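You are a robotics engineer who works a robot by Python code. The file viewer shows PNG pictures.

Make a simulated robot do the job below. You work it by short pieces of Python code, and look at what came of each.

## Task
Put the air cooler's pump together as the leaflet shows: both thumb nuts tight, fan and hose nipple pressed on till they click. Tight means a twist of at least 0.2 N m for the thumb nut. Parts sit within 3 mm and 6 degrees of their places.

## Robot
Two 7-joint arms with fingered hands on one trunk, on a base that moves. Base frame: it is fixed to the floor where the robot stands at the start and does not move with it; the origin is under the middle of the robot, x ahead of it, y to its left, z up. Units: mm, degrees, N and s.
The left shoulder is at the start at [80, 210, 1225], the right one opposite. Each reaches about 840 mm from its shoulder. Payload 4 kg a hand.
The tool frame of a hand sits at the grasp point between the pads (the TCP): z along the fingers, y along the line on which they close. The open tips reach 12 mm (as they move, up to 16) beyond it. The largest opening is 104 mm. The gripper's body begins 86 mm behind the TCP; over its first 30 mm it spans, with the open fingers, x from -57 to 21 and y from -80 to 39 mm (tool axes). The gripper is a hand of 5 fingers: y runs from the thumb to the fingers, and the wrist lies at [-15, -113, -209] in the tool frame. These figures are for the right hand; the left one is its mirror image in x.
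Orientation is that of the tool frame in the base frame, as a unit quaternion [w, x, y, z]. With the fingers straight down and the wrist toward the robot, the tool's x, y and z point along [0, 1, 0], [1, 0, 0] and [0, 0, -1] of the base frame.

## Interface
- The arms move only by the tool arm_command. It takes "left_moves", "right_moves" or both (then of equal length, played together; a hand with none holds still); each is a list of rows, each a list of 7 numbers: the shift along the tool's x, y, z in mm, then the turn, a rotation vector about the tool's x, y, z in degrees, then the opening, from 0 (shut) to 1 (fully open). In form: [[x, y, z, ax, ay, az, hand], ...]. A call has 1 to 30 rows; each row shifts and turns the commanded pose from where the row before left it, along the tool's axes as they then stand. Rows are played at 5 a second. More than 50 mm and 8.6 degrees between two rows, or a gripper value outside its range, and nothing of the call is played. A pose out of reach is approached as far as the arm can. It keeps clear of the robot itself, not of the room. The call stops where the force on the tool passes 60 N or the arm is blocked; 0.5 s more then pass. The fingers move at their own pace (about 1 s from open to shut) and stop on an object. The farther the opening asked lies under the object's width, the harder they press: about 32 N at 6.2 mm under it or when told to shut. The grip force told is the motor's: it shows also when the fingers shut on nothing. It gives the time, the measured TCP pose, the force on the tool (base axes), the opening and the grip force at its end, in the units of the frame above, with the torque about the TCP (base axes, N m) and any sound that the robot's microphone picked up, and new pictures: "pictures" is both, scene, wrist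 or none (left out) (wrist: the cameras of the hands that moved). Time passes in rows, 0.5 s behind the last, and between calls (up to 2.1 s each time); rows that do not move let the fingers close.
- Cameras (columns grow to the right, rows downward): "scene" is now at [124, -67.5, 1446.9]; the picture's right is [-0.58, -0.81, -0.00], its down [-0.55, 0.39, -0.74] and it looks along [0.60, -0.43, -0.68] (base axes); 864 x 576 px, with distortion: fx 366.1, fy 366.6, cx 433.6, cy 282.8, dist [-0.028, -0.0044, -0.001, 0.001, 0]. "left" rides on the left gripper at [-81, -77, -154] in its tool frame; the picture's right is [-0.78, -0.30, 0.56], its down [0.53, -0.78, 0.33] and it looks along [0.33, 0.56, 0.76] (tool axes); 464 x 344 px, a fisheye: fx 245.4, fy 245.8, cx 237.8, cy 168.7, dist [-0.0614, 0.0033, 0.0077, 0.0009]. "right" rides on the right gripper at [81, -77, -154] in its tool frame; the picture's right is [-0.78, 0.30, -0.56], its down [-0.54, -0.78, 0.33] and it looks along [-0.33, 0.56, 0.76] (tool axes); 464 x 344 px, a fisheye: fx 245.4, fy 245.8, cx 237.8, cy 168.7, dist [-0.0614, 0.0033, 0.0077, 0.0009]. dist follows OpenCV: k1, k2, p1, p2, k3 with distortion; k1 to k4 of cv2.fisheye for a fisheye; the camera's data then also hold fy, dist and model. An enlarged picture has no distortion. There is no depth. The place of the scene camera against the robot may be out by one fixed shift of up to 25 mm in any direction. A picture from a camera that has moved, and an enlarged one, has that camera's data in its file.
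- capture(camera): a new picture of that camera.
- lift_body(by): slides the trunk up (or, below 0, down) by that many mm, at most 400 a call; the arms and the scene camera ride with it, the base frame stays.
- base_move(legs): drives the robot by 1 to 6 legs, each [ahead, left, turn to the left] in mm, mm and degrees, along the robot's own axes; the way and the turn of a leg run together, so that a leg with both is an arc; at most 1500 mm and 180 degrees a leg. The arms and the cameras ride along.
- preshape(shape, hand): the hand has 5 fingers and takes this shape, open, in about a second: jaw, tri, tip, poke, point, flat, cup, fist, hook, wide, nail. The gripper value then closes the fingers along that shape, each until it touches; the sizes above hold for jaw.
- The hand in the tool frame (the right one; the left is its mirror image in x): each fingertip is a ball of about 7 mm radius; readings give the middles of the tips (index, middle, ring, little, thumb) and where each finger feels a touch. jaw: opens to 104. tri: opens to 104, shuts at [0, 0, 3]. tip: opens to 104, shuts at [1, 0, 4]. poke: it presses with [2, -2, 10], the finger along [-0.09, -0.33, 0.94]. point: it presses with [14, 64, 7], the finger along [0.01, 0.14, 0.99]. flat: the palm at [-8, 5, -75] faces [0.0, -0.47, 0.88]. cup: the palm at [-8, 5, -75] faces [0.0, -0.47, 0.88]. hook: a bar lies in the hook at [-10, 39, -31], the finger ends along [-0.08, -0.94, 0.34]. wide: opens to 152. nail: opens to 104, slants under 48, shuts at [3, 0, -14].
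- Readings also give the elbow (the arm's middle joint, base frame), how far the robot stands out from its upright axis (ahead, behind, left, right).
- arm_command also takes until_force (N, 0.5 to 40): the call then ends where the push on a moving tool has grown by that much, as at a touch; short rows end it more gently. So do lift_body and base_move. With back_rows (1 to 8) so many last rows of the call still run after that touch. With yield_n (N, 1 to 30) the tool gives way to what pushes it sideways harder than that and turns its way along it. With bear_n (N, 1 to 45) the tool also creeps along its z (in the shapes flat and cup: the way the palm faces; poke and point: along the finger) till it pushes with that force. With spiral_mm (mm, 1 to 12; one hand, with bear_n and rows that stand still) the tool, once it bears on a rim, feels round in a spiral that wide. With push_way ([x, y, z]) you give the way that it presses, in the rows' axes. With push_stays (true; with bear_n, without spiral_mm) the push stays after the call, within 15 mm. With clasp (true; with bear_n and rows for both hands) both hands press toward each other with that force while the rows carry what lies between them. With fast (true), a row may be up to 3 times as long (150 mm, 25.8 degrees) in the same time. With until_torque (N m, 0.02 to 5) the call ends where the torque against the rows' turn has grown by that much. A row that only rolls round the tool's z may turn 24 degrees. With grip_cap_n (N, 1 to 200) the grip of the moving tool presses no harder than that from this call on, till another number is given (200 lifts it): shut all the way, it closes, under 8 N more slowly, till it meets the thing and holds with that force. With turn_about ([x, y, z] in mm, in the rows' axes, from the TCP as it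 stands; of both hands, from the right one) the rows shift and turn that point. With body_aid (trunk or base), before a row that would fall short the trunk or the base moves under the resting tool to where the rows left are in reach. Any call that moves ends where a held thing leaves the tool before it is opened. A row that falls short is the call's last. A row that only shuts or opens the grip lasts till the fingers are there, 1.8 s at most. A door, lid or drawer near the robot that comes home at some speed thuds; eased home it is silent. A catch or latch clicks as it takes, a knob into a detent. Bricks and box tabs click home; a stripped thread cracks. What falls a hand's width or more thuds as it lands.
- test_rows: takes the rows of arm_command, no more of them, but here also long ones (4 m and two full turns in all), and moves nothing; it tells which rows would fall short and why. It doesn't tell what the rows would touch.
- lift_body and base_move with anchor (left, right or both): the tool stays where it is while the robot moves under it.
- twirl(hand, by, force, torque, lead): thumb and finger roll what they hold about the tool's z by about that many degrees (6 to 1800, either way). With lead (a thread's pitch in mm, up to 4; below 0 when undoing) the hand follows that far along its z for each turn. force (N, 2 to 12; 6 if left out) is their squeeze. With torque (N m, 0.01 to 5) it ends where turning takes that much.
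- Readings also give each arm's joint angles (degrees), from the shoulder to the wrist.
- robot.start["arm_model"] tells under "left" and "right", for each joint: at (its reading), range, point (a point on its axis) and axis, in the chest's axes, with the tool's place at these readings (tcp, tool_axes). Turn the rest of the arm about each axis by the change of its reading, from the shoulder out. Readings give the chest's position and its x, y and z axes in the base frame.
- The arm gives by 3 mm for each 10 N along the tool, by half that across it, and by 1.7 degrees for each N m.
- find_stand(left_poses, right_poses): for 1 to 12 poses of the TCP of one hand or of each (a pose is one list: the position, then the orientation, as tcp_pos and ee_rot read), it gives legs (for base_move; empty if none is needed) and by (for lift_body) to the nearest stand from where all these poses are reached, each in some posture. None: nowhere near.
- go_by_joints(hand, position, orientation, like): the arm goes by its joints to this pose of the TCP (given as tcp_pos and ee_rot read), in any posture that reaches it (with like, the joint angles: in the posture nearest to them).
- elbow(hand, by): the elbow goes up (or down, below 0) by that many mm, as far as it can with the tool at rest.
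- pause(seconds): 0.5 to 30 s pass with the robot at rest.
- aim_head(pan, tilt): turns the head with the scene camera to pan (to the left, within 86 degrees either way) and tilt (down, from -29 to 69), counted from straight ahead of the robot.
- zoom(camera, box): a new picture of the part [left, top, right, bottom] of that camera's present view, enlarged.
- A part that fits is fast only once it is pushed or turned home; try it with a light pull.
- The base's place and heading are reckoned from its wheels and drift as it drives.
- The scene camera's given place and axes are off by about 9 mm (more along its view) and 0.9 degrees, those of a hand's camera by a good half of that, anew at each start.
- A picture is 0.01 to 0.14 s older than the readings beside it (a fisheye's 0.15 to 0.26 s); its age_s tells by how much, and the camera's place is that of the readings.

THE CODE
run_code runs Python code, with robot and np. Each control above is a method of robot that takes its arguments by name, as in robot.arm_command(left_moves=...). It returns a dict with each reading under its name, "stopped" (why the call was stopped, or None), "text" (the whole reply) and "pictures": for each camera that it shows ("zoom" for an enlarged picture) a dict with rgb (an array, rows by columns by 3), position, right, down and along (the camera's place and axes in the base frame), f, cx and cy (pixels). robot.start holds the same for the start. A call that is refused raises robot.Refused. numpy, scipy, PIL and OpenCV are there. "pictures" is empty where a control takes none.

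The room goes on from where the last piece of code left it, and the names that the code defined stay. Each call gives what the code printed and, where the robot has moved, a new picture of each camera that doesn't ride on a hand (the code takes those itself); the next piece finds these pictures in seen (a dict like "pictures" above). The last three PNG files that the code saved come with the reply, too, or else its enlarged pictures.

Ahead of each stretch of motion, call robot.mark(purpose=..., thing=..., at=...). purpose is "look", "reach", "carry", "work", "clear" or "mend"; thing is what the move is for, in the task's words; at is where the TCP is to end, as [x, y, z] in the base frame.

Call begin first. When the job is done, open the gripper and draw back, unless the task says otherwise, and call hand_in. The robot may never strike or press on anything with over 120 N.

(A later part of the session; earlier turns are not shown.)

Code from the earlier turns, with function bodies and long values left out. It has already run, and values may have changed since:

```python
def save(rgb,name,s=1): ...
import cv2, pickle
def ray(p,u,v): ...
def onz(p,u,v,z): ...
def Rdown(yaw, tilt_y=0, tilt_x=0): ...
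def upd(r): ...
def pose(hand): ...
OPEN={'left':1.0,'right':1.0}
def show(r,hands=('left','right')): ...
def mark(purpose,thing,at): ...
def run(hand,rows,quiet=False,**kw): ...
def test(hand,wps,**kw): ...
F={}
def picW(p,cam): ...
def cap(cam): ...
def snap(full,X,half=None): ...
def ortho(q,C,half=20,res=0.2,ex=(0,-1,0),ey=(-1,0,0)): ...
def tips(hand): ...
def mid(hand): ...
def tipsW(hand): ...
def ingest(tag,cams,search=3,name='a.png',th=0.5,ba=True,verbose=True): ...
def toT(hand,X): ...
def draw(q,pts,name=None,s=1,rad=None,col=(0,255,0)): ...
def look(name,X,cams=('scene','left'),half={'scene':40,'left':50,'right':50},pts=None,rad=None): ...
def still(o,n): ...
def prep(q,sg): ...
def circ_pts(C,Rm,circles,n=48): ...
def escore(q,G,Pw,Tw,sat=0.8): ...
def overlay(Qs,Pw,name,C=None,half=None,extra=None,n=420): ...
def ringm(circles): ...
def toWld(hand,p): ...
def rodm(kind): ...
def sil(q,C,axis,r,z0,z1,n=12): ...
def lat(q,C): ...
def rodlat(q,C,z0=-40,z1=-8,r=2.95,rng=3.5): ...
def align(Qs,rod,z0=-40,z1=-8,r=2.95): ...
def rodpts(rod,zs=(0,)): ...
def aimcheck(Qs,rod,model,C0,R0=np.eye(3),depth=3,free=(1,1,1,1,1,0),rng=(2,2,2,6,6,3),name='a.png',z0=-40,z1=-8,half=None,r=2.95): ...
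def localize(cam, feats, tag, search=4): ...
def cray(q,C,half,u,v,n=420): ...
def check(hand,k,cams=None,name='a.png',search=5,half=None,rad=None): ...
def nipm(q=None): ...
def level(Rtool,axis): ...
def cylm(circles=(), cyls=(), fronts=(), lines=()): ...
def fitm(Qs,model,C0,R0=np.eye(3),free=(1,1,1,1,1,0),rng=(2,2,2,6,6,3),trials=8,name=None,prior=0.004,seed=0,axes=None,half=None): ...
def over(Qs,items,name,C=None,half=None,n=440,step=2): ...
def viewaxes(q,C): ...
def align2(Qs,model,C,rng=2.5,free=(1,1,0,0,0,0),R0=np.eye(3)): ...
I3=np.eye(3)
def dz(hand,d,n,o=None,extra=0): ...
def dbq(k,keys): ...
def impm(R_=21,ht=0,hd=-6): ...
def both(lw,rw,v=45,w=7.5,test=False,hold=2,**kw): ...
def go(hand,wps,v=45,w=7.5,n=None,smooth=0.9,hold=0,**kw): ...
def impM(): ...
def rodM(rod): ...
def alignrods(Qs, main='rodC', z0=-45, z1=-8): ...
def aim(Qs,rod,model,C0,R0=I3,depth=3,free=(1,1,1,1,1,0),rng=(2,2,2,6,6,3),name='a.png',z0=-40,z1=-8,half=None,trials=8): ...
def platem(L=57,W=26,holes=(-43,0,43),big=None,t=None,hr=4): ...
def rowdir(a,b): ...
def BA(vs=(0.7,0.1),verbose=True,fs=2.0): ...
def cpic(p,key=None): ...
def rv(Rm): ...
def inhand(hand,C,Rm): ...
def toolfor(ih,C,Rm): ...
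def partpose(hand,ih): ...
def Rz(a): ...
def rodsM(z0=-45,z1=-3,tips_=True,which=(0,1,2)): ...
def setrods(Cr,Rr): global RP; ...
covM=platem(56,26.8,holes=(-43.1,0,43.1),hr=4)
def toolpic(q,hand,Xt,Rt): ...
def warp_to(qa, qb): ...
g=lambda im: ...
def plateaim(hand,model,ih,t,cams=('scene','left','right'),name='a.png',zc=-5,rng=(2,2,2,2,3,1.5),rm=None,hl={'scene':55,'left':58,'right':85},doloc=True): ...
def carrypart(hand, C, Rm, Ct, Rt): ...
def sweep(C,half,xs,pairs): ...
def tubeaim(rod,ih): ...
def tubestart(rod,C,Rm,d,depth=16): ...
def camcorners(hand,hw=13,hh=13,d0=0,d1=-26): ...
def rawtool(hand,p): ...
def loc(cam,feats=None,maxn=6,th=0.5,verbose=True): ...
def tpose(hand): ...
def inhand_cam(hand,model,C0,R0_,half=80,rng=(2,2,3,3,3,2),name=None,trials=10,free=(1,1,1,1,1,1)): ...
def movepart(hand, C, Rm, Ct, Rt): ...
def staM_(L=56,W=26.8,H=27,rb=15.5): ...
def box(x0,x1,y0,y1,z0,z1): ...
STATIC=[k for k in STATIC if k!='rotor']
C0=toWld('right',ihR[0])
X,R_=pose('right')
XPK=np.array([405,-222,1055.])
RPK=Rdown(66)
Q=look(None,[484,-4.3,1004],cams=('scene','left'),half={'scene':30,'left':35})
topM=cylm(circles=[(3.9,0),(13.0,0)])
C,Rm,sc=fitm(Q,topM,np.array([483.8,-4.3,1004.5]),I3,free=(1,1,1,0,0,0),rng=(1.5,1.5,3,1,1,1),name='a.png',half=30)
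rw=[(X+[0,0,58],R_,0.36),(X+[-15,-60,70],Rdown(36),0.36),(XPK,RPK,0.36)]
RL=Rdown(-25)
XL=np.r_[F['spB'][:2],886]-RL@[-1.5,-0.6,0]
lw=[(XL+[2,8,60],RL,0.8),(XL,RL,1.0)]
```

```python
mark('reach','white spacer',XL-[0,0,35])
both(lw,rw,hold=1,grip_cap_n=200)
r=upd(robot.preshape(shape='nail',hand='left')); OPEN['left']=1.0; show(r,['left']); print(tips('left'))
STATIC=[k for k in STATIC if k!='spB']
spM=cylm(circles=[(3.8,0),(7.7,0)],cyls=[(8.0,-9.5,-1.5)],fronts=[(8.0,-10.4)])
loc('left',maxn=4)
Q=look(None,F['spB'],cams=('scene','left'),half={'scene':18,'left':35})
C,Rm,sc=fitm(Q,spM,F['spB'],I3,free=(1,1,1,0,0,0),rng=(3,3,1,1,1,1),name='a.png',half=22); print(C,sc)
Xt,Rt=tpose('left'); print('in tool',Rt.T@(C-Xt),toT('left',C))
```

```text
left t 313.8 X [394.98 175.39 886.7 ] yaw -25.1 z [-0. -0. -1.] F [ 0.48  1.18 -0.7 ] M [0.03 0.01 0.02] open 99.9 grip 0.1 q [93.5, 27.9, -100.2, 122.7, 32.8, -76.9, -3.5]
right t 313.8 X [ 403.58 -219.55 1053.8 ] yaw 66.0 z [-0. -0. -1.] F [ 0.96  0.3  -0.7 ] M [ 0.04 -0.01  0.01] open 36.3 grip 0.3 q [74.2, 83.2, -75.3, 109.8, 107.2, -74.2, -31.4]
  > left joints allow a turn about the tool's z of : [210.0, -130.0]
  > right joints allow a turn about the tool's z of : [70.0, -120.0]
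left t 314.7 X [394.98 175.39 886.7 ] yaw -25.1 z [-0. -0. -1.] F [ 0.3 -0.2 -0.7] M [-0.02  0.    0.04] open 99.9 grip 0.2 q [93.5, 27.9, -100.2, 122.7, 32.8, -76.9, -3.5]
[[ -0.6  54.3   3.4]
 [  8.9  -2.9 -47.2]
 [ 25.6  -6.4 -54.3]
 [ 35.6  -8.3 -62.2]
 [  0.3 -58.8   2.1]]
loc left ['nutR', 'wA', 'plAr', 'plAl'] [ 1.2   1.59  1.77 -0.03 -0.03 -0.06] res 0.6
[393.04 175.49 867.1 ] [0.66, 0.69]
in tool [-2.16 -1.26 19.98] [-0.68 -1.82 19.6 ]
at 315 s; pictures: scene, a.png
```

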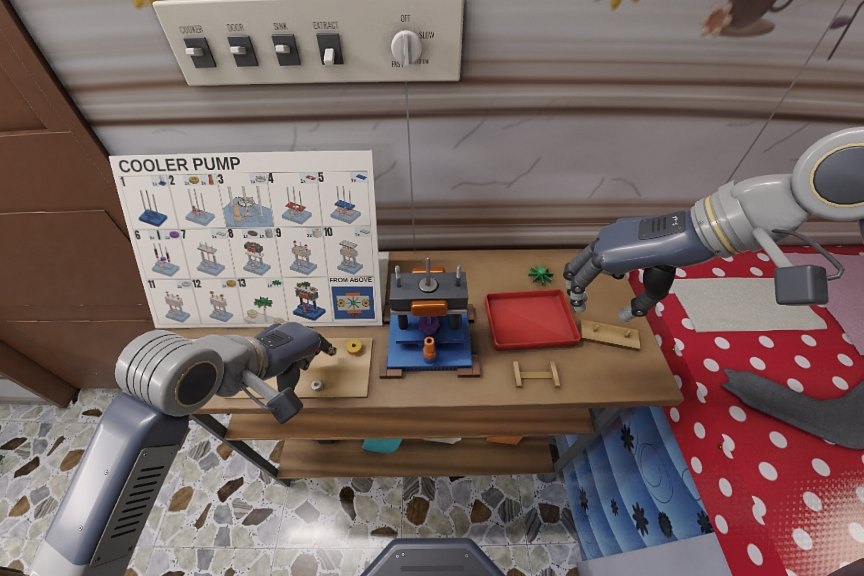

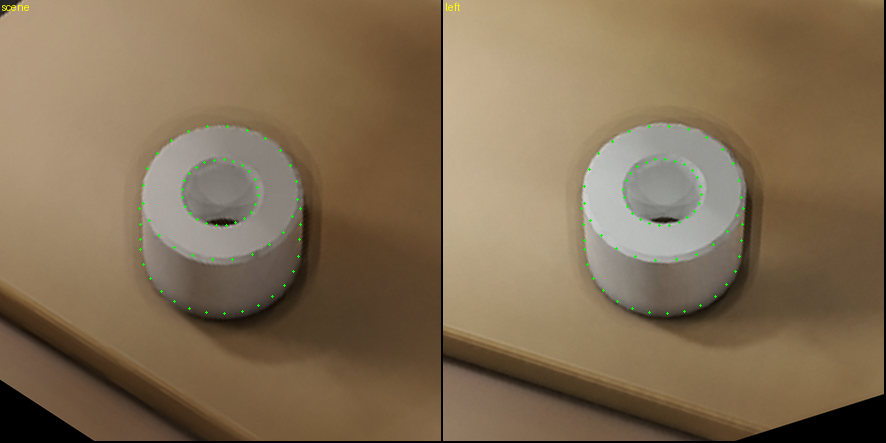

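```python
CspB=C.copy()
o=0.28
r=run('left',[[0,0,3,0,0,0,0.7],[0,0,5,0,0,0,0.45],[0,0,7,0,0,0,o],[0,0,8,0,0,0,o],[0,0,6,0,0,0,o],[0,0,3,0,0,0,o]]); print(tips('left'))
ih,sc,q2=inhand_cam('left',spM,CspB,I3,half=40,rng=(3,3,1.5,1,1,1),free=(1,1,1,0,0,0),name='a.png'); print(ih[0],sc,toT('left',CspB))
```

```text
left t 316.3 X [396.2 177.1 853.6] yaw -25.1 z [-0. -0. -1.] F [ 0.37  0.16 -0.2 ] M [ 0.02 -0.01  0.  ] open 30.9 grip 0.0 q [95.5, 34.7, -109.4, 118.8, 32.8, -66.1, 1.3]
  > left joints allow a turn about the tool's z of : [210.0, -130.0]
[[ -1.8  20.9 -13.8]
 [  9.1  -3.9 -46.4]
 [ 25.6  -6.4 -54.3]
 [ 35.6  -8.3 -62.2]
 [ -1.8 -23.5 -15.6]]
[ -3.29  -2.02 -12.91] [0.64] [ -2.84  -2.16 -13.5 ]
at 316 s; pictures: scene, a.png
```

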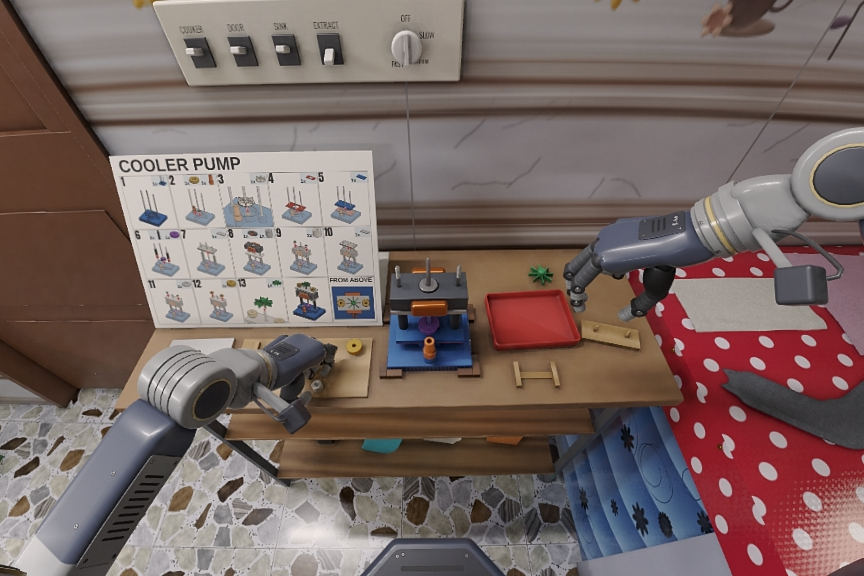

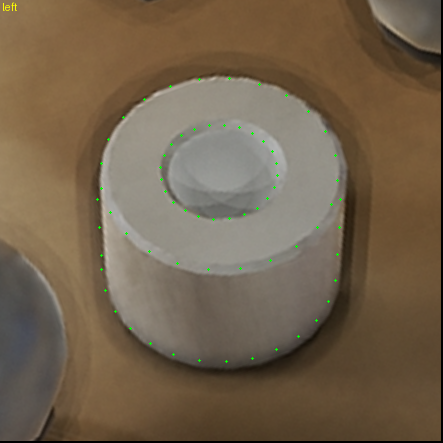

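```python
r=run('left',[[-0.9,-0.7,1.7,0,0,0,o],[0,0,1.5,0,0,0,o]],bear_n=2.5)
r=run('left',still(0,2),bear_n=2,grip_cap_n=8); print(tips('left'))
assert r['left_gripper_force']>3 and 8<r['left_opening']<22
mark('carry','white spacer',F['rodR']+[0,0,-25])
r=run('left',dz('left',4,1)+dz('left',16,2)+still(0,2)); print(tips('left'))
ih,sc,q2=inhand_cam('left',spM,toWld('left',[-2.2,-1.3,-16.5]),I3,half=40,rng=(2,2,2,6,6,1),free=(1,1,1,1,1,0),name='a.png'); print(ih[0],ih[1][:,2],sc)
```

```text
left t 317.0 X [394.65 175.9  849.7 ] yaw -25.1 z [-0. -0. -1.] F [-0.43  1.01 -0.5 ] M [-0.01 -0.04  0.  ] open 29.5 grip 0.0 q [96.4, 34.6, -111.0, 118.4, 32.2, -65.1, 1.3]
  > left joints allow a turn about the tool's z of : [210.0, -130.0]
left t 319.3 X [394.55 176.4  849.6 ] yaw -25.1 z [ 0. -0. -1.] F [-0.53 -0.55  1.5 ] M [ 0.   -0.03  0.  ] open 9.1 grip 8.2 q [96.6, 34.8, -111.1, 118.4, 32.4, -64.9, 1.2]
  > left_mean force : [-0.27, -0.35, 2.21]
  > left_touch : [[-2.0, 6.0, -10.1], None, None, None, [-1.9, -9.0, -13.2]]
  > right_mean force : [-0.07, -0.38, 0.01]
  > left joints allow a turn about the tool's z of : [210.0, -130.0]
[[ -3.4  11.1 -13.8]
 [  9.4  -4.6 -57.5]
 [ 25.   -6.6 -64.2]
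 [ 35.9  -6.7 -70.5]
 [ -2.5 -13.7 -15.1]]
left t 320.4 X [394.71 174.73 867.2 ] yaw -25.1 z [-0. -0. -1.] F [ 0.3 -0.2 -0.1] M [-0.01 -0.01 -0.03] open 9.0 grip 7.6 q [92.1, 38.4, -107.6, 120.7, 34.3, -66.8, 5.4]
  > left_mean force : [0.25, -0.32, 0.38]
  > left_touch : [[-1.7, 5.8, -10.9], None, None, None, [-1.9, -8.3, -12.9]]
  > right_mean force : [0.44, 0.36, 0.04]
  > left joints allow a turn about the tool's z of : [210.0, -130.0]
[[ -3.4  11.1 -13.8]
 [  8.6  -2.4 -59.6]
 [ 25.1  -4.7 -65.4]
 [ 36.8  -6.3 -71. ]
 [ -2.5 -13.7 -15.1]]
[ -2.97  -1.65 -18.44] [-0.03  0.03 -1.  ] [0.44]
at 320 s; pictures: scene, a.png
```

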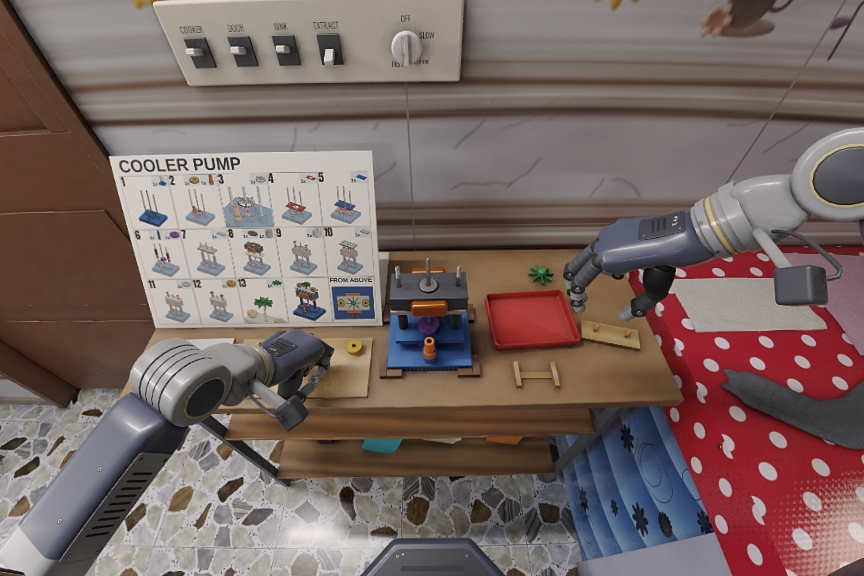

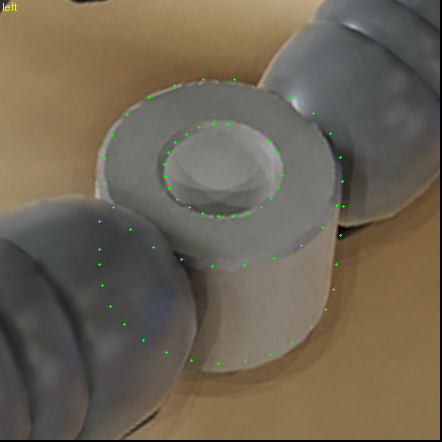

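```python
ihW=np.array([-2.6,-1.5,-18.0])
X,R_=pose('left')
Rh=Rdown(-40); Xh=F['rodR']+[0,0,5.5+10.3]-Rh@ihW; print(Xh)
wp=[(X+[8,-25,110],R_,0),(np.r_[435,60,1066],Rh,0),(np.r_[Xh[:2]+[-3,5],1072],Rh,0),(Xh,Rh,0)]
test('left',wp,v=42)
go('left',wp,v=42,hold=5)
loc('left',maxn=5); loc('right',maxn=5)
C0=toWld('left',ihW)
Q=look(None,C0-[0,0,18],cams=('scene','left','right'),half={'scene':26,'left':50,'right':30})
spM=cylm(circles=[(3.9,0),(7.7,0)],cyls=[(8.05,-9.5,-1.5)],fronts=[(8.0,-10.4)])
C,Rm,d,d2=aim(Q,'rodR',spM,C0,depth=10.3,rng=(2.5,2.5,2.5,6,6,1),z0=-36,z1=-8,half=28)
```

```text
[ 487.14  -46.39 1041.35]
11 every row is in reach
left fingertips at the last pose, as now bent (base frame): [[624.0, -472.0, 1055.0], [629.0, -455.0, 1101.0], [641.0, -445.0, 1109.0], [652.0, -439.0, 1114.0], [613.0, -450.0, 1057.0]]
left t 323.7 X [ 484.85  -46.32 1041.2 ] yaw -40.0 z [ 0.  0. -1.] F [-0.01  0.54 -0.8 ] M [-0.01 -0.    0.02] open 9.0 grip 8.1 q [15.6, 69.9, -63.7, 97.3, 52.1, -85.0, 28.5]
  > left_mean force : [-0.45, -0.02, 0.13]
  > left_touch : [[-1.2, 6.1, -11.2], None, None, None, [-2.2, -8.8, -13.3]]
  > right_mean force : [-0.12, -0.14, 0.03]
  > left joints allow a turn about the tool's z of : [120.0, -150.0]
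left no features
loc right ['nutR', 'spA', 'wB', 'nutL', 'plAr'] [ 0.43  0.38 -0.07 -0.05 -0.01 -0.01] res 0.3
  rod in scene 0.2 0.66;  rod in left 0.25 0.69;  rod in right 0.35 0.76;
   scene shift [-0.15 -0.33] lat -1.04 [0.47];   left shift [-0.09  0.02] lat -1.15 [0.5];   right shift [0.12 0.04] lat -1.15 [0.42];
mouth - tip [-0.83  0.98  6.  ] by laterals [-0.57  1.1 ] axis [ 0.05 -0.05  1.  ] [0.42, 0.49, 0.42]
at 324 s; pictures: scene, a.png
```

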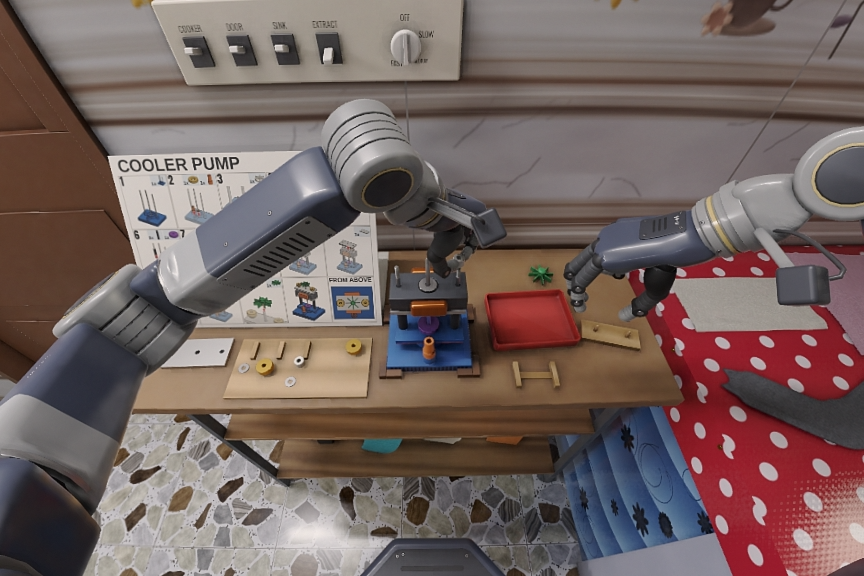

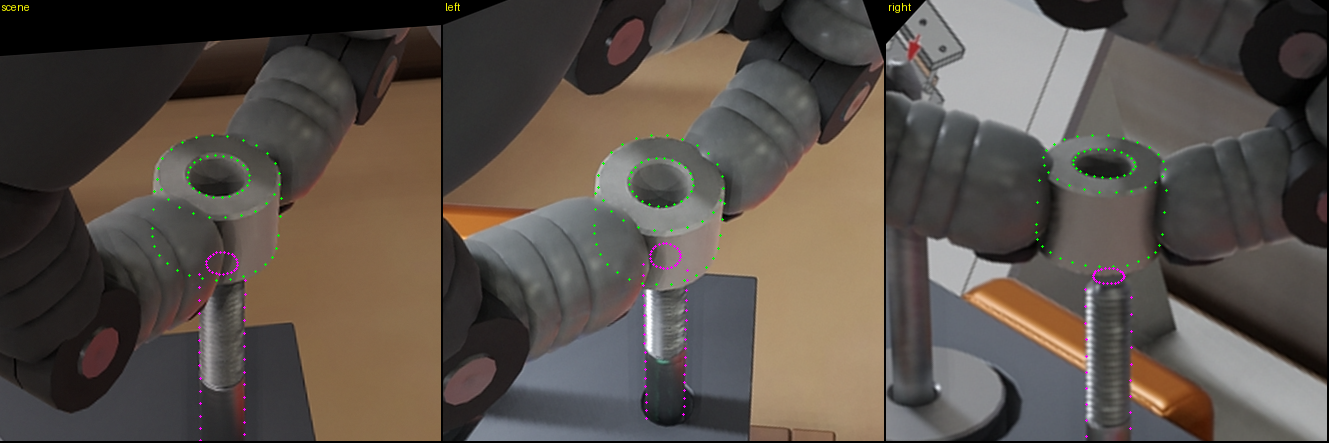

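```python
r=run('left',dz('left',[0.55,-0.9,-1.5],1)+still(0,1)+dz('left',-9,2)+dz('left',-12,2)+still(0,1),until_force=2.5)
assert not r['stopped']
X,R_=pose('left'); mark('clear','white spacer',X+[0,0,50])
r=run('left',[[0,0,0,0,0,0,0.28]],grip_cap_n=200)
Q=look('a.png',[484,-47,1020],cams=('scene','left','right'),half={'scene':30,'left':55,'right':34})
```

```text
left t 325.4 X [ 487.08  -47.22 1019.4 ] yaw -40.0 z [-0.  0. -1.] F [-0.61  0.93 -1.2 ] M [-0.03 -0.   -0.01] open 8.5 grip 7.6 q [16.2, 66.9, -65.7, 97.1, 49.6, -82.7, 27.8]
  > left_touch : [[-1.1, 5.6, -11.5], None, None, None, [-3.0, -8.8, -13.6]]
  > left joints allow a turn about the tool's z of : [130.0, -160.0]
left t 326.9 X [ 487.25  -47.37 1019.6 ] yaw -40.0 z [ 0.  0. -1.] F [-0.14  0.59  0.  ] M [ 0.02 -0.01  0.  ] open 29.7 grip 0.0 q [16.2, 67.0, -65.7, 97.2, 49.6, -82.7, 27.8]
  > left_mean force : [-0.08, -0.01, 0.12]
  > right_mean force : [-0.17, 0.0, -0.03]
  > left joints allow a turn about the tool's z of : [130.0, -160.0]
at 327 s; pictures: scene, a.png
```

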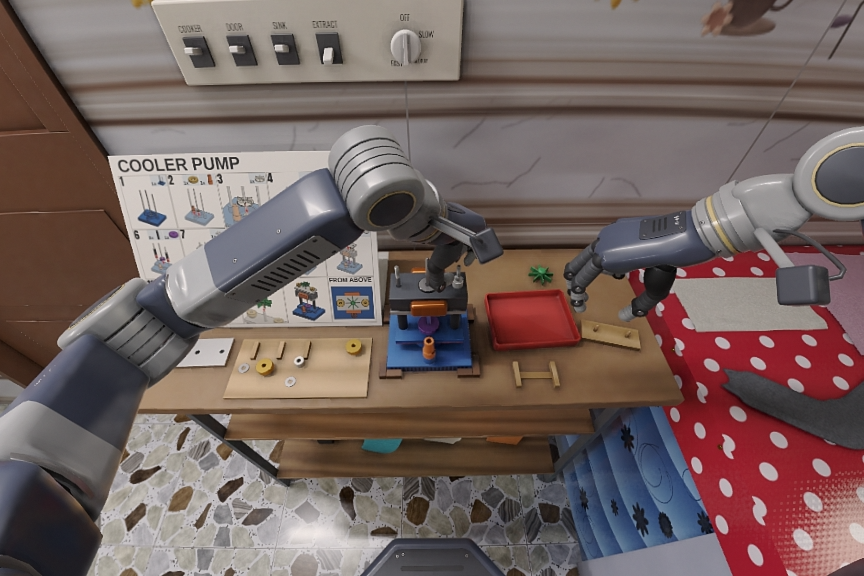

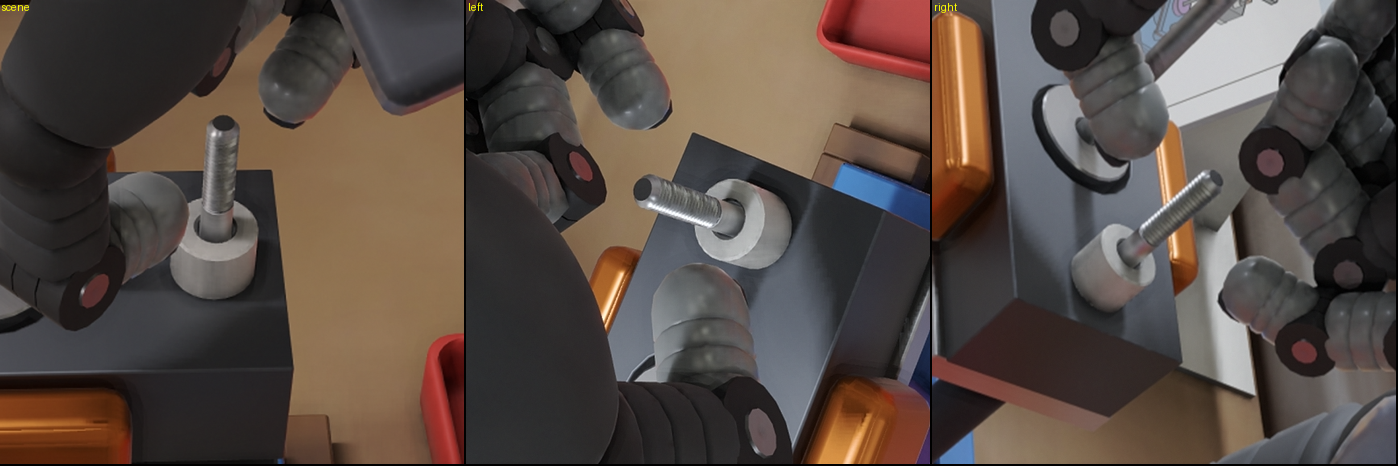

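```python
f=cap('scene'); z=snap(f,[430,225,860],48); q=cpic(z)
im=ortho(q,[430,225,866],70,0.2).copy()
def topix(P,C=(430,225),half=70,res=0.2): return (int(round((half-(P[1]-C[1]))/res)),int(round((half-(P[0]-C[0]))/res)))
for k in('spA','wB','nutL'): cv2.circle(im,topix(F[k]),3,(0,255,0),-1)
psi=np.radians(28); yv=np.array([np.cos(psi),np.sin(psi)])
for t,rr_ in((21,7.5),(28,8),(-23.5,9),(-35,9),(-47,10)): cv2.circle(im,topix(F['spA'][:2]+t*yv),int(rr_/0.2),(255,0,255),1)
save(im,'a.png')
```

```text
at 327 s; pictures: a.png
```

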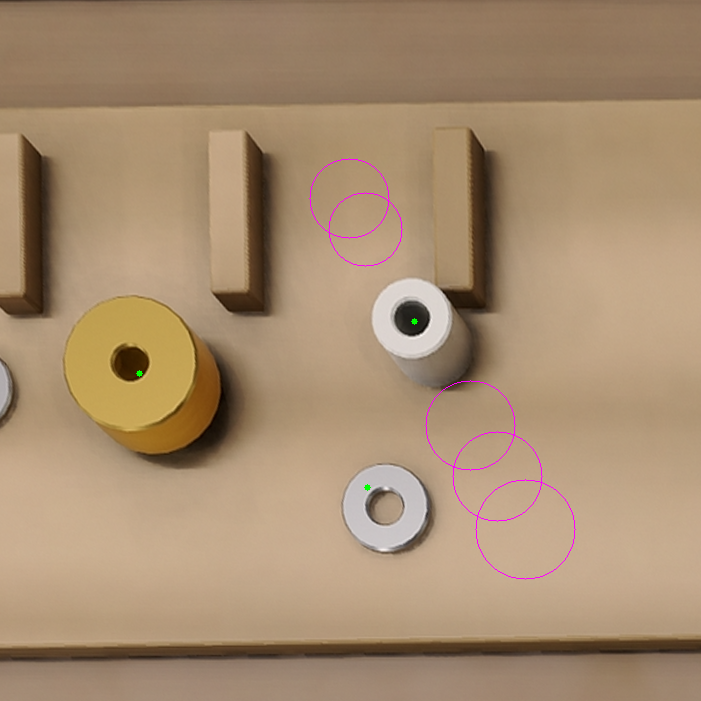

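```python
X,R_=pose('left'); RL=Rdown(32); XL=np.r_[F['spA'][:2],850.3]-RL@[-2.2,-1.3,0]
wp=[(X+[0,0,48],R_,0.28),(np.r_[462,20,1074],Rdown(-22),0.28),(np.r_[440,150,990],Rdown(14),0.28),(XL+[0,0,60],RL,0.28),(XL+[0,0,22],RL,0.28)]
test('left',wp+[(XL,RL,0.28)])
mark('reach','white spacer',XL)
go('left',wp,hold=3)
STATIC=[k for k in STATIC if k!='spA']
ih,sc,q2=inhand_cam('left',spM,F['spA'],I3,half=50,rng=(3,3,1.5,1,1,1),free=(1,1,1,0,0,0),name='a.png'); print(ih[0],sc,toT('left',F['spA']))
```

```text
14 every row is in reach
left fingertips at the last pose, as now bent (base frame): [[699.0, -199.0, 865.0], [671.0, -193.0, 899.0], [665.0, -177.0, 908.0], [663.0, -166.0, 913.0], [654.0, -206.0, 866.0]]
left t 330.4 X [436.64 216.21 872.5 ] yaw 31.8 z [-0. -0. -1.] F [-0.23 -0.75  0.1 ] M [0.01 0.01 0.01] open 29.7 grip 0.0 q [64.1, 43.9, -99.5, 115.0, 7.6, -94.2, 76.6]
  > left_mean force : [-0.3, 0.01, -0.16]
  > right_mean force : [0.17, -0.03, 0.25]
  > left joints allow a turn about the tool's z of : [250.0, -30.0]
[-3.26 -3.49  4.45] [0.74] [-2.99 -2.93  5.23]
at 330 s; pictures: scene, a.png
```

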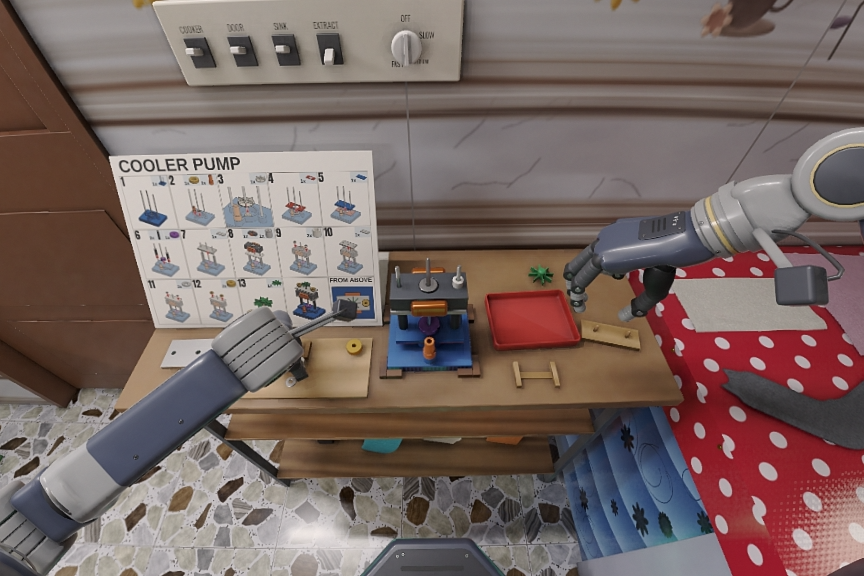

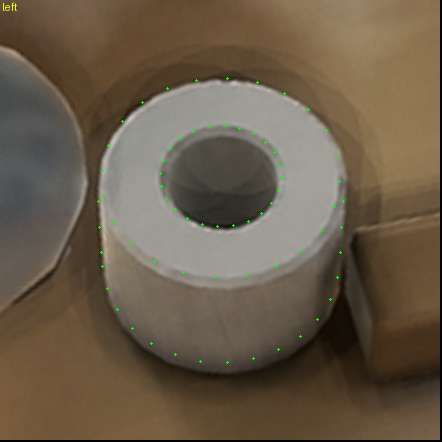

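```python
o=0.28
r=run('left',[[-0.5,-1.0,6,0,0,0,o],[-0.4,-0.9,7,0,0,0,o],[0,0,5,0,0,0,o],[0,0,2.5,0,0,0,o],[0,0,1.2,0,0,0,o]],bear_n=2.5)
ih,sc,q2=inhand_cam('left',spM,F['spA'],I3,half=40,rng=(3,3,1.5,1,1,1),free=(1,1,1,0,0,0)); print(ih[0],sc)
assert np.linalg.norm(ih[0][:2]-[-2.4,-1.4])<1.8 and ih[0][2]<-15
r=run('left',still(0,2),bear_n=2,grip_cap_n=8); print(tips('left'))
assert r['left_gripper_force']>3 and 6<r['left_opening']<22
mark('carry','white spacer',F['rodL']+[0,0,-25])
r=run('left',dz('left',4,1)+dz('left',16,2)+still(0,1)); print(tips('left'))
spM=cylm(circles=[(3.9,0),(7.7,0)],cyls=[(8.05,-9.5,-1.5)],fronts=[(8.0,-10.9)])
ih,sc,q2=inhand_cam('left',spM,toWld('left',[-2.4,-1.4,-17.5]),I3,half=40,rng=(2,2,2,6,6,1),free=(1,1,1,1,1,0),name='a.png'); print(ih[0],ih[1][:,2],sc)
```

```text
left t 331.6 X [436.03 215.09 848.9 ] yaw 31.8 z [ 0. -0. -1.] F [ 1.48 -0.67  6.2 ] M [-0.01 -0.04  0.06] open 30.0 grip 0.1 q [66.3, 42.0, -103.8, 112.4, 4.5, -90.3, 77.9]
  > left_touch : [[-5.8, 17.1, -7.6], None, None, None, [-0.1, -23.6, -7.6]]
  > left joints allow a turn about the tool's z of : [70.0, -40.0]
[ -3.53  -3.09 -20.35] [0.66]
Traceback (most recent call last):
  File "code170", line 5, in <module>
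    assert np.linalg.norm(ih[0][:2]-[-2.4,-1.4])<1.8 and ih[0][2]<-15
           ^^^^^^^^^^^^^^^^^^^^^^^^^^^^^^^^^^^^^^^^^^^^^^^^^^^^^^^^^^
AssertionError
at 332 s; pictures: scene, 1562_zoom.png
```

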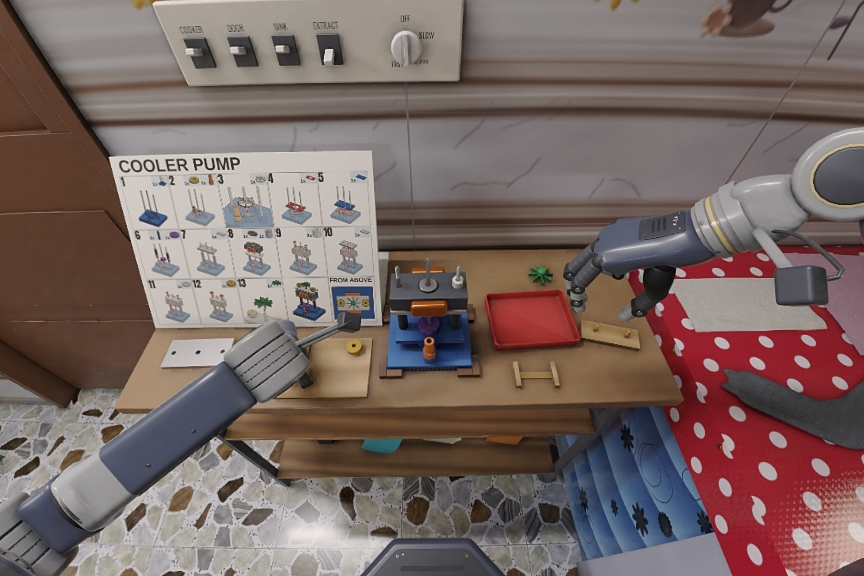

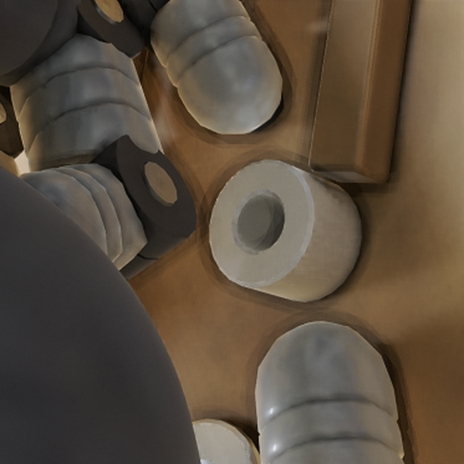

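```python
r=run('left',still(0,2),bear_n=2,grip_cap_n=8); print(tips('left'))
assert r['left_gripper_force']>3 and 6<r['left_opening']<22
mark('carry','white spacer',F['rodL']+[0,0,-25])
r=run('left',dz('left',4,1)+dz('left',16,2)+still(0,1)); print(tips('left'))
spM=cylm(circles=[(3.9,0),(7.7,0)],cyls=[(8.05,-9.5,-1.5)],fronts=[(8.0,-10.9)])
ih,sc,q2=inhand_cam('left',spM,toWld('left',[-2.4,-1.4,-17.5]),I3,half=40,rng=(2,2,2,6,6,1),free=(1,1,1,1,1,0),name='a.png'); print(ih[0],ih[1][:,2],sc)
```

```text
left t 332.5 X [435.37 213.07 848.9 ] yaw 31.8 z [ 0. -0. -1.] F [0.64 0.27 4.  ] M [ 0.01 -0.03  0.06] open 15.0 grip 1.3 q [66.3, 42.1, -103.7, 112.6, 4.6, -90.5, 77.9]
  > left_mean force : [1.32, 0.26, 4.31]
  > left_touch : [[-4.7, 12.8, -9.1], None, None, None, [-4.3, -11.0, -11.5]]
  > right_mean force : [-0.32, 0.0, 0.08]
  > left joints allow a turn about the tool's z of : [70.0, -30.0]
[[ -4.   13.5 -14.1]
 [  9.6  -4.5 -47.3]
 [ 25.1  -7.4 -54.7]
 [ 35.3  -8.8 -62. ]
 [ -1.  -15.7 -14.8]]
Traceback (most recent call last):
  File "code171", line 3, in <module>
    assert r['left_gripper_force']>3 and 6<r['left_opening']<22
           ^^^^^^^^^^^^^^^^^^^^^^^^^^^^^^^^^^^^^^^^^^^^^^^^^^^^
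AssertionError
at 333 s; pictures: scene
```

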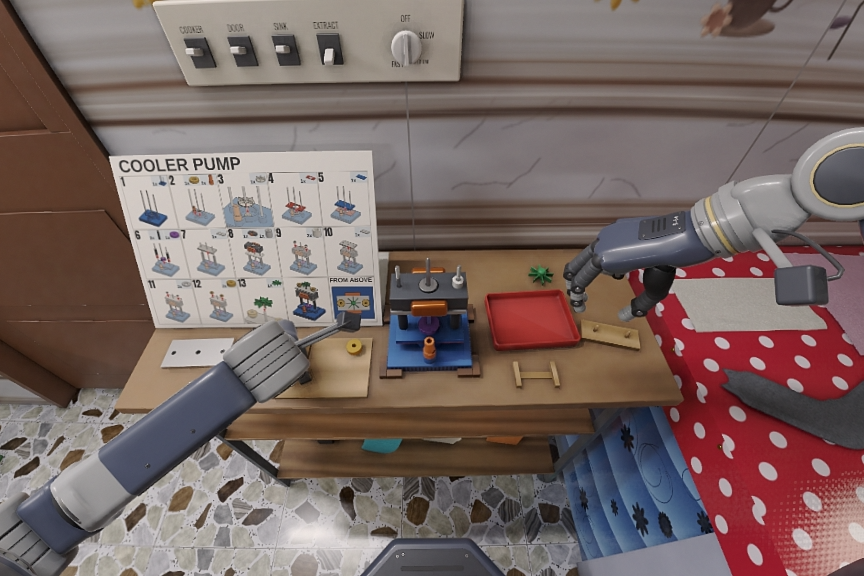

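```python
r=run('left',still(0,3),bear_n=2,grip_cap_n=8); print(tips('left'))
assert r['left_gripper_force']>3 and 6<r['left_opening']<22
mark('carry','white spacer',F['rodL']+[0,0,-25])
r=run('left',dz('left',4,1)+dz('left',16,2)+still(0,1)); print(tips('left'))
spM=cylm(circles=[(3.9,0),(7.7,0)],cyls=[(8.05,-9.5,-1.5)],fronts=[(8.0,-10.9)])
ih,sc,q2=inhand_cam('left',spM,toWld('left',[-2.4,-1.4,-17.5]),I3,half=40,rng=(2,2,2,6,6,1),free=(1,1,1,1,1,0),name='a.png'); print(ih[0],ih[1][:,2],sc)
```

```text
left t 333.6 X [435.29 212.49 848.9 ] yaw 31.9 z [-0. -0. -1.] F [-0.23  1.31  2.9 ] M [ 0.01 -0.04 -0.02] open 11.0 grip 7.8 q [66.1, 42.0, -103.6, 112.5, 4.7, -90.7, 77.8]
  > left_mean force : [-0.2, 0.77, 1.68]
  > left_touch : [[-3.1, 9.2, -10.0], None, None, None, [-4.0, -7.7, -14.0]]
  > right_mean force : [-0.13, -0.08, -0.04]
  > left joints allow a turn about the tool's z of : [70.0, -30.0]
[[ -2.8  12.4 -13.7]
 [  9.   -3.3 -54.4]
 [ 24.6  -5.3 -62.4]
 [ 36.6  -6.8 -67.6]
 [ -3.6 -14.5 -14.9]]
left t 334.7 X [435.57 213.37 868.3 ] yaw 31.8 z [-0. -0. -1.] F [0.54 0.77 0.1 ] M [-0.02  0.01 -0.03] open 10.7 grip 8.1 q [64.5, 42.8, -100.2, 114.8, 6.5, -94.0, 76.4]
  > left_touch : [[-2.4, 7.0, -12.1], None, None, None, [-4.2, -7.7, -13.7]]
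  > left joints allow a turn about the tool's z of : [250.0, -30.0]
[[ -2.8  12.4 -13.7]
 [  8.8  -2.9 -59.5]
 [ 24.5  -5.  -65.4]
 [ 36.8  -5.7 -70.4]
 [ -3.6 -14.5 -14.9]]
[ -3.46  -0.78 -18.76] [ 0.03  0.09 -1.  ] [0.5]
at 335 s; pictures: scene, a.png
```

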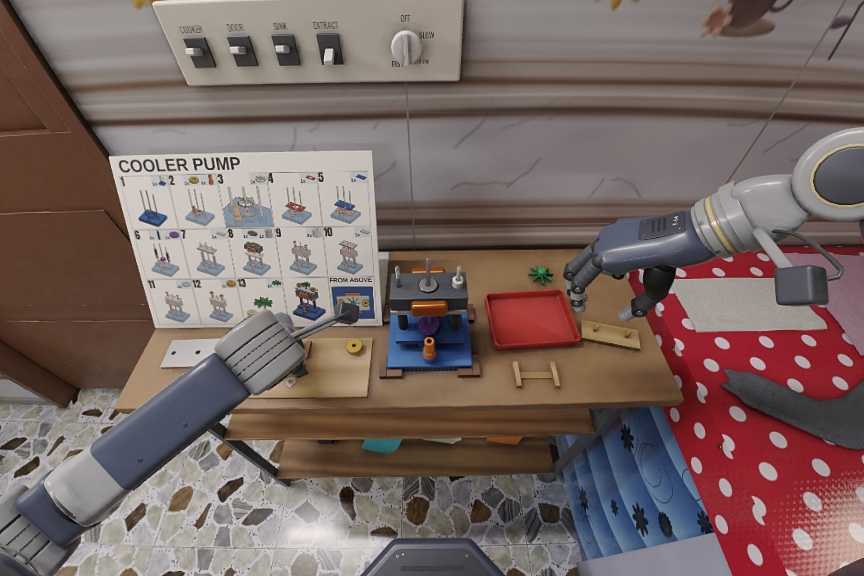

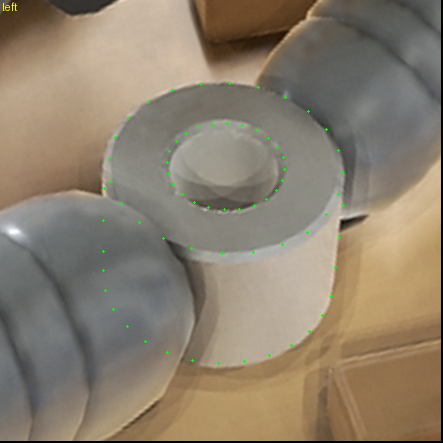

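```python
ihW=np.array([-3.1,-0.5,-18.2]); ax=np.array([0.015,0.075,-1])
X,R_=pose('left')
Rh=Rdown(-35); Rh=level(Rh,Rh@ax); Xh=F['rodL']+[0,0,5.5+10.9]-Rh@ihW; print(Xh)
wp=[(X+[0,-25,100],Rdown(14),0),(np.r_[455,90,1052],Rdown(-22),0),(np.r_[Xh[:2]+[-2,4],1062],Rh,0),(Xh,Rh,0)]
go('left',wp,v=42,hold=5)
loc('right',maxn=5)
C0=toWld('left',ihW)
Q=look(None,C0-[0,0,18],cams=('scene','left','right'),half={'scene':26,'left':50,'right':26})
C,Rm,d,d2=aim(Q,'rodL',spM,C0,depth=10.9,rng=(2.5,2.5,2.5,6,6,1),z0=-36,z1=-8,half=28)
```

```text
[ 486.7    40.48 1041.88]
left t 338.1 X [ 487.1    40.78 1040.4 ] yaw -34.6 z [ 0.07 -0.03 -1.  ] F [0.51 0.33 0.3 ] M [ 0.01  0.   -0.01] open 10.7 grip 8.0 q [34.0, 66.7, -66.9, 109.2, 52.1, -82.1, 27.2]
  > left_mean force : [0.15, -0.04, -0.06]
  > left_touch : [[-2.5, 7.3, -11.8], None, None, None, [-3.8, -7.7, -12.8]]
  > right_mean force : [0.01, 0.03, 0.02]
  > left joints allow a turn about the tool's z of : [190.0, -150.0]
loc right ['nutR', 'wB', 'nutL', 'plAr'] [ 0.03  0.57 -0.08 -0.04 -0.   -0.03] res 0.3
  rod in scene 0.25 0.75;  rod in left -0.3 0.71;  rod in right -0.1 0.68;
   scene shift [-0.01  0.04] lat -1.44 [0.23];   left shift [ 0.04 -0.03] lat -1.39 [0.5];   right shift [-0.33  0.02] lat -1.19 [0.51];
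mouth - tip [-0.14  1.42  5.16] by laterals [-0.57  1.34] axis [-0.01 -0.02  1.  ] [0.23, 0.49, 0.48]
at 338 s; pictures: scene, a.png
```

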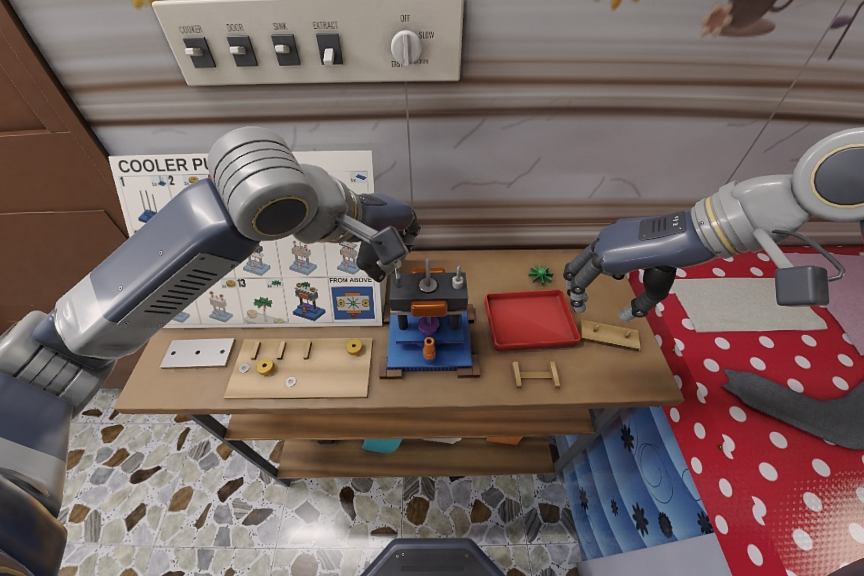

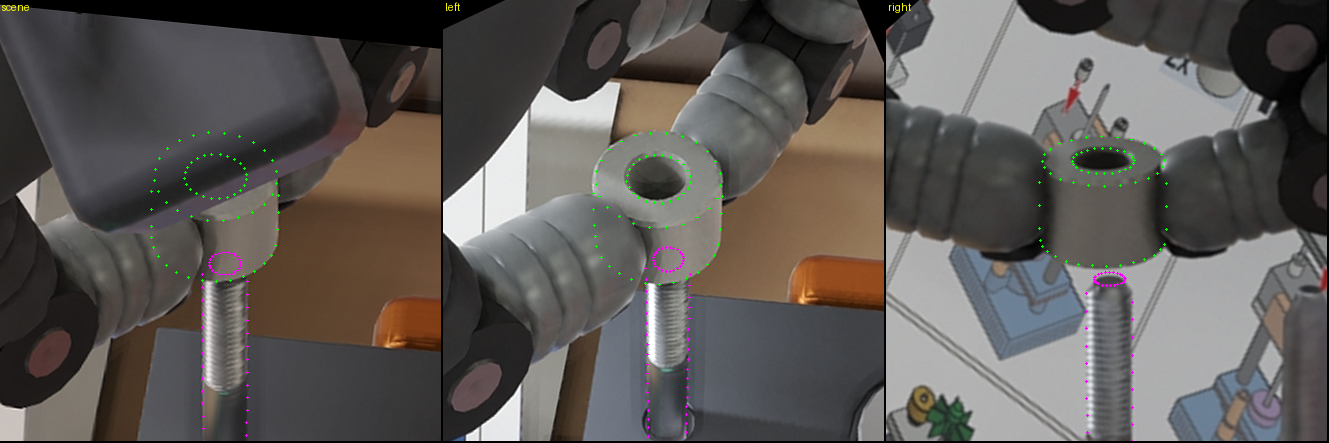

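```python
r=run('left',dz('left',[0.45,-1.35,-1.2],1)+still(0,1)+dz('left',-8.5,2)+dz('left',-12,2)+still(0,1),until_force=2.5)
assert not r['stopped']
X,R_=pose('left'); mark('clear','white spacer',X+[0,0,50])
r=run('left',[[0,0,0,0,0,0,0.28]],grip_cap_n=200)
Q=look('a.png',[484,39,1020],cams=('scene','left','right'),half={'scene':30,'left':55,'right':34})
f=cap('scene'); z=snap(f,[480,400,860],45); qA=cpic(z); save(z['rgb'],'b.png')
z=picW(robot.zoom(camera='scene',box=[90,140,162,188])['pictures']['zoom'],'scene'); qT=cpic(z); save(z['rgb'],'c.png')
```

```text
left t 339.9 X [ 487.76   39.22 1019.6 ] yaw -34.6 z [ 0.07 -0.03 -1.  ] F [0.01 0.22 0.7 ] M [0.   0.04 0.  ] open 10.3 grip 8.2 q [34.9, 63.6, -69.5, 109.0, 49.1, -79.8, 26.4]
  > left_touch : [[-2.5, 6.9, -11.5], None, None, None, [-3.1, -9.1, -13.4]]
  > left joints allow a turn about the tool's z of : [190.0, -140.0]
left t 341.4 X [ 487.89   39.16 1019.7 ] yaw -34.6 z [ 0.07 -0.03 -1.  ] F [ 0.13 -0.05  0.  ] M [ 0.02  0.04 -0.03] open 28.9 grip 0.1 q [34.9, 63.6, -69.5, 109.0, 49.1, -79.8, 26.4]
  > left_mean force : [-0.14, -0.16, -0.17]
  > right_mean force : [-0.17, -0.08, -0.09]
  > left joints allow a turn about the tool's z of : [190.0, -140.0]
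at 341 s; pictures: scene, a.png, b.png, c.png
```

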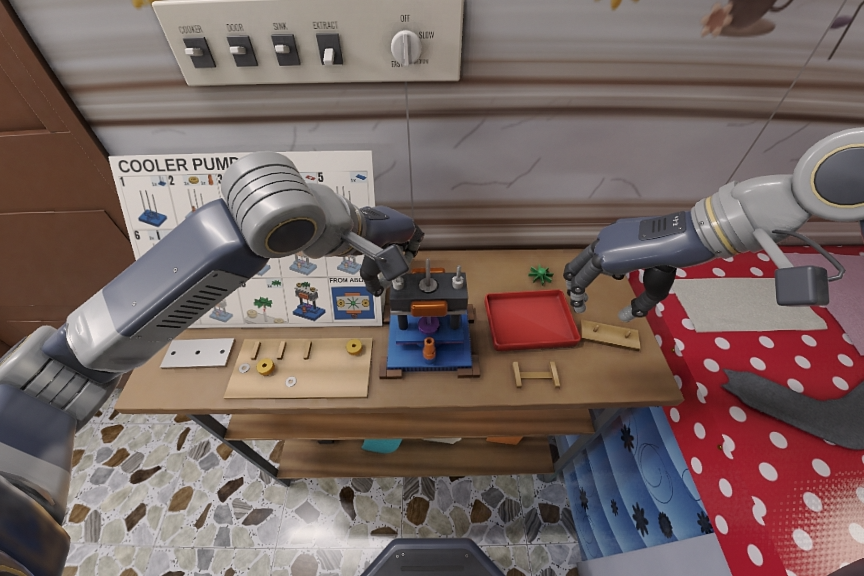

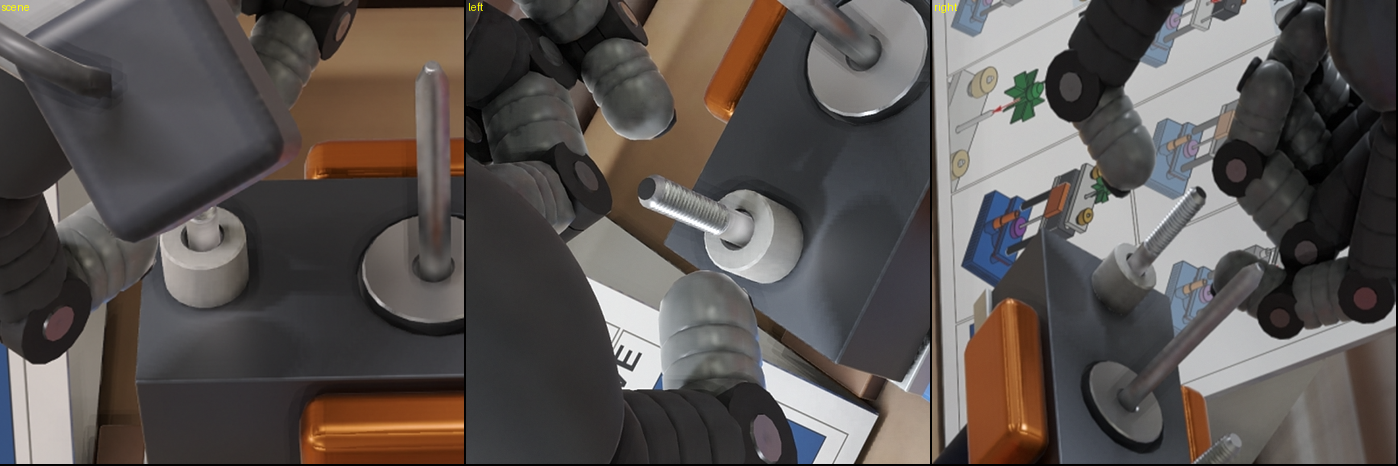

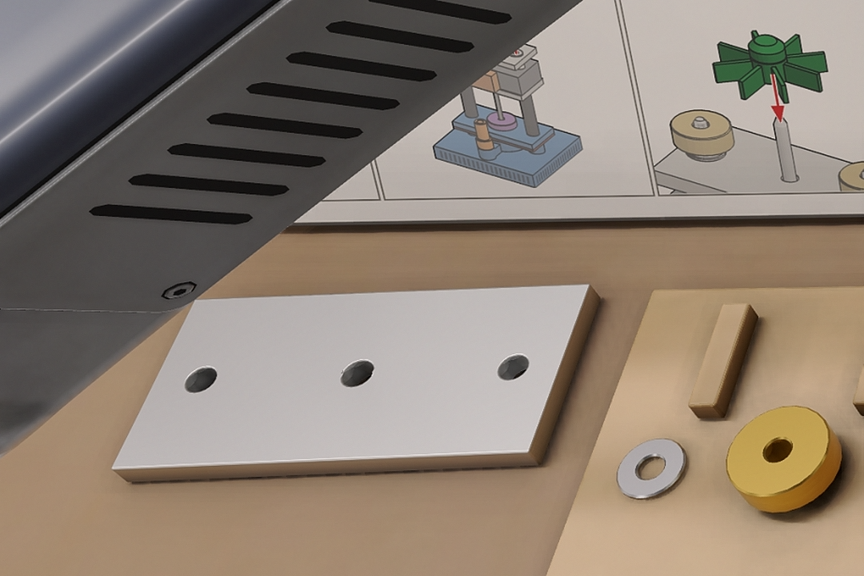

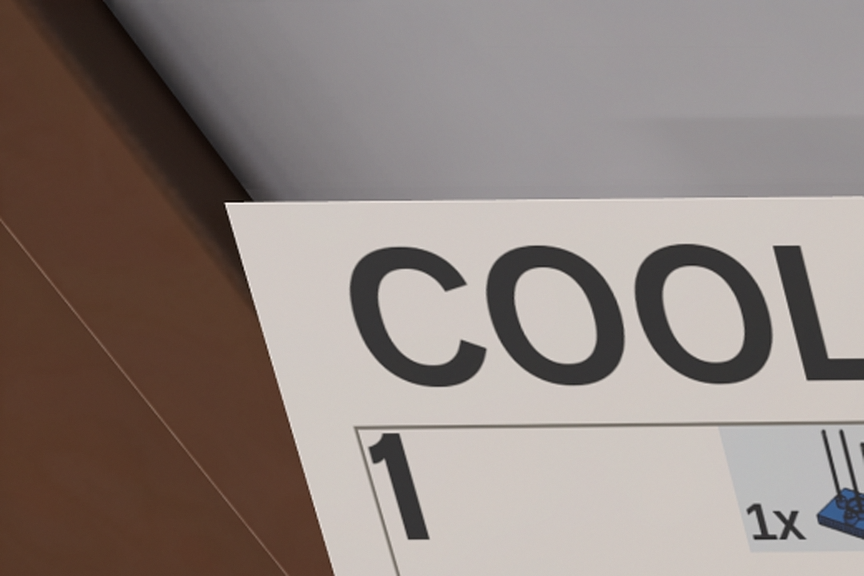

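```python
print(onz(qA,290,226,852),onz(qA,860,219,852))
qf=cpic(f); print('BL',onz(qf,155.5,328,851),'BR',onz(qf,383,325.5,851))
o_,d_=ray(qT,226,203)
for yy in(495,500,505): print(o_+d_*(yy-o_[1])/d_[1])
CA,RA,sc=fitm({'scene':qA},covM,np.r_[F['plAc'][:2],858.0],Rz(2.2),free=(1,1,0,0,0,1),rng=(2,2,1,1,1,2),name='a.png',half=70); print(CA,rv(RA),sc)
```

```text
[509.95 443.16 852.  ] [511.48 273.94 852.  ]
BL [511.26 504.83 851.  ] BR [516.76  80.38 851.  ]
[ 650.04  495.   1120.06]
[ 655.11  500.   1117.17]
[ 660.19  505.   1114.27]
[456.5  397.86 858.  ] [0.   0.   2.32] [0.9]
at 341 s; pictures: a.png
```

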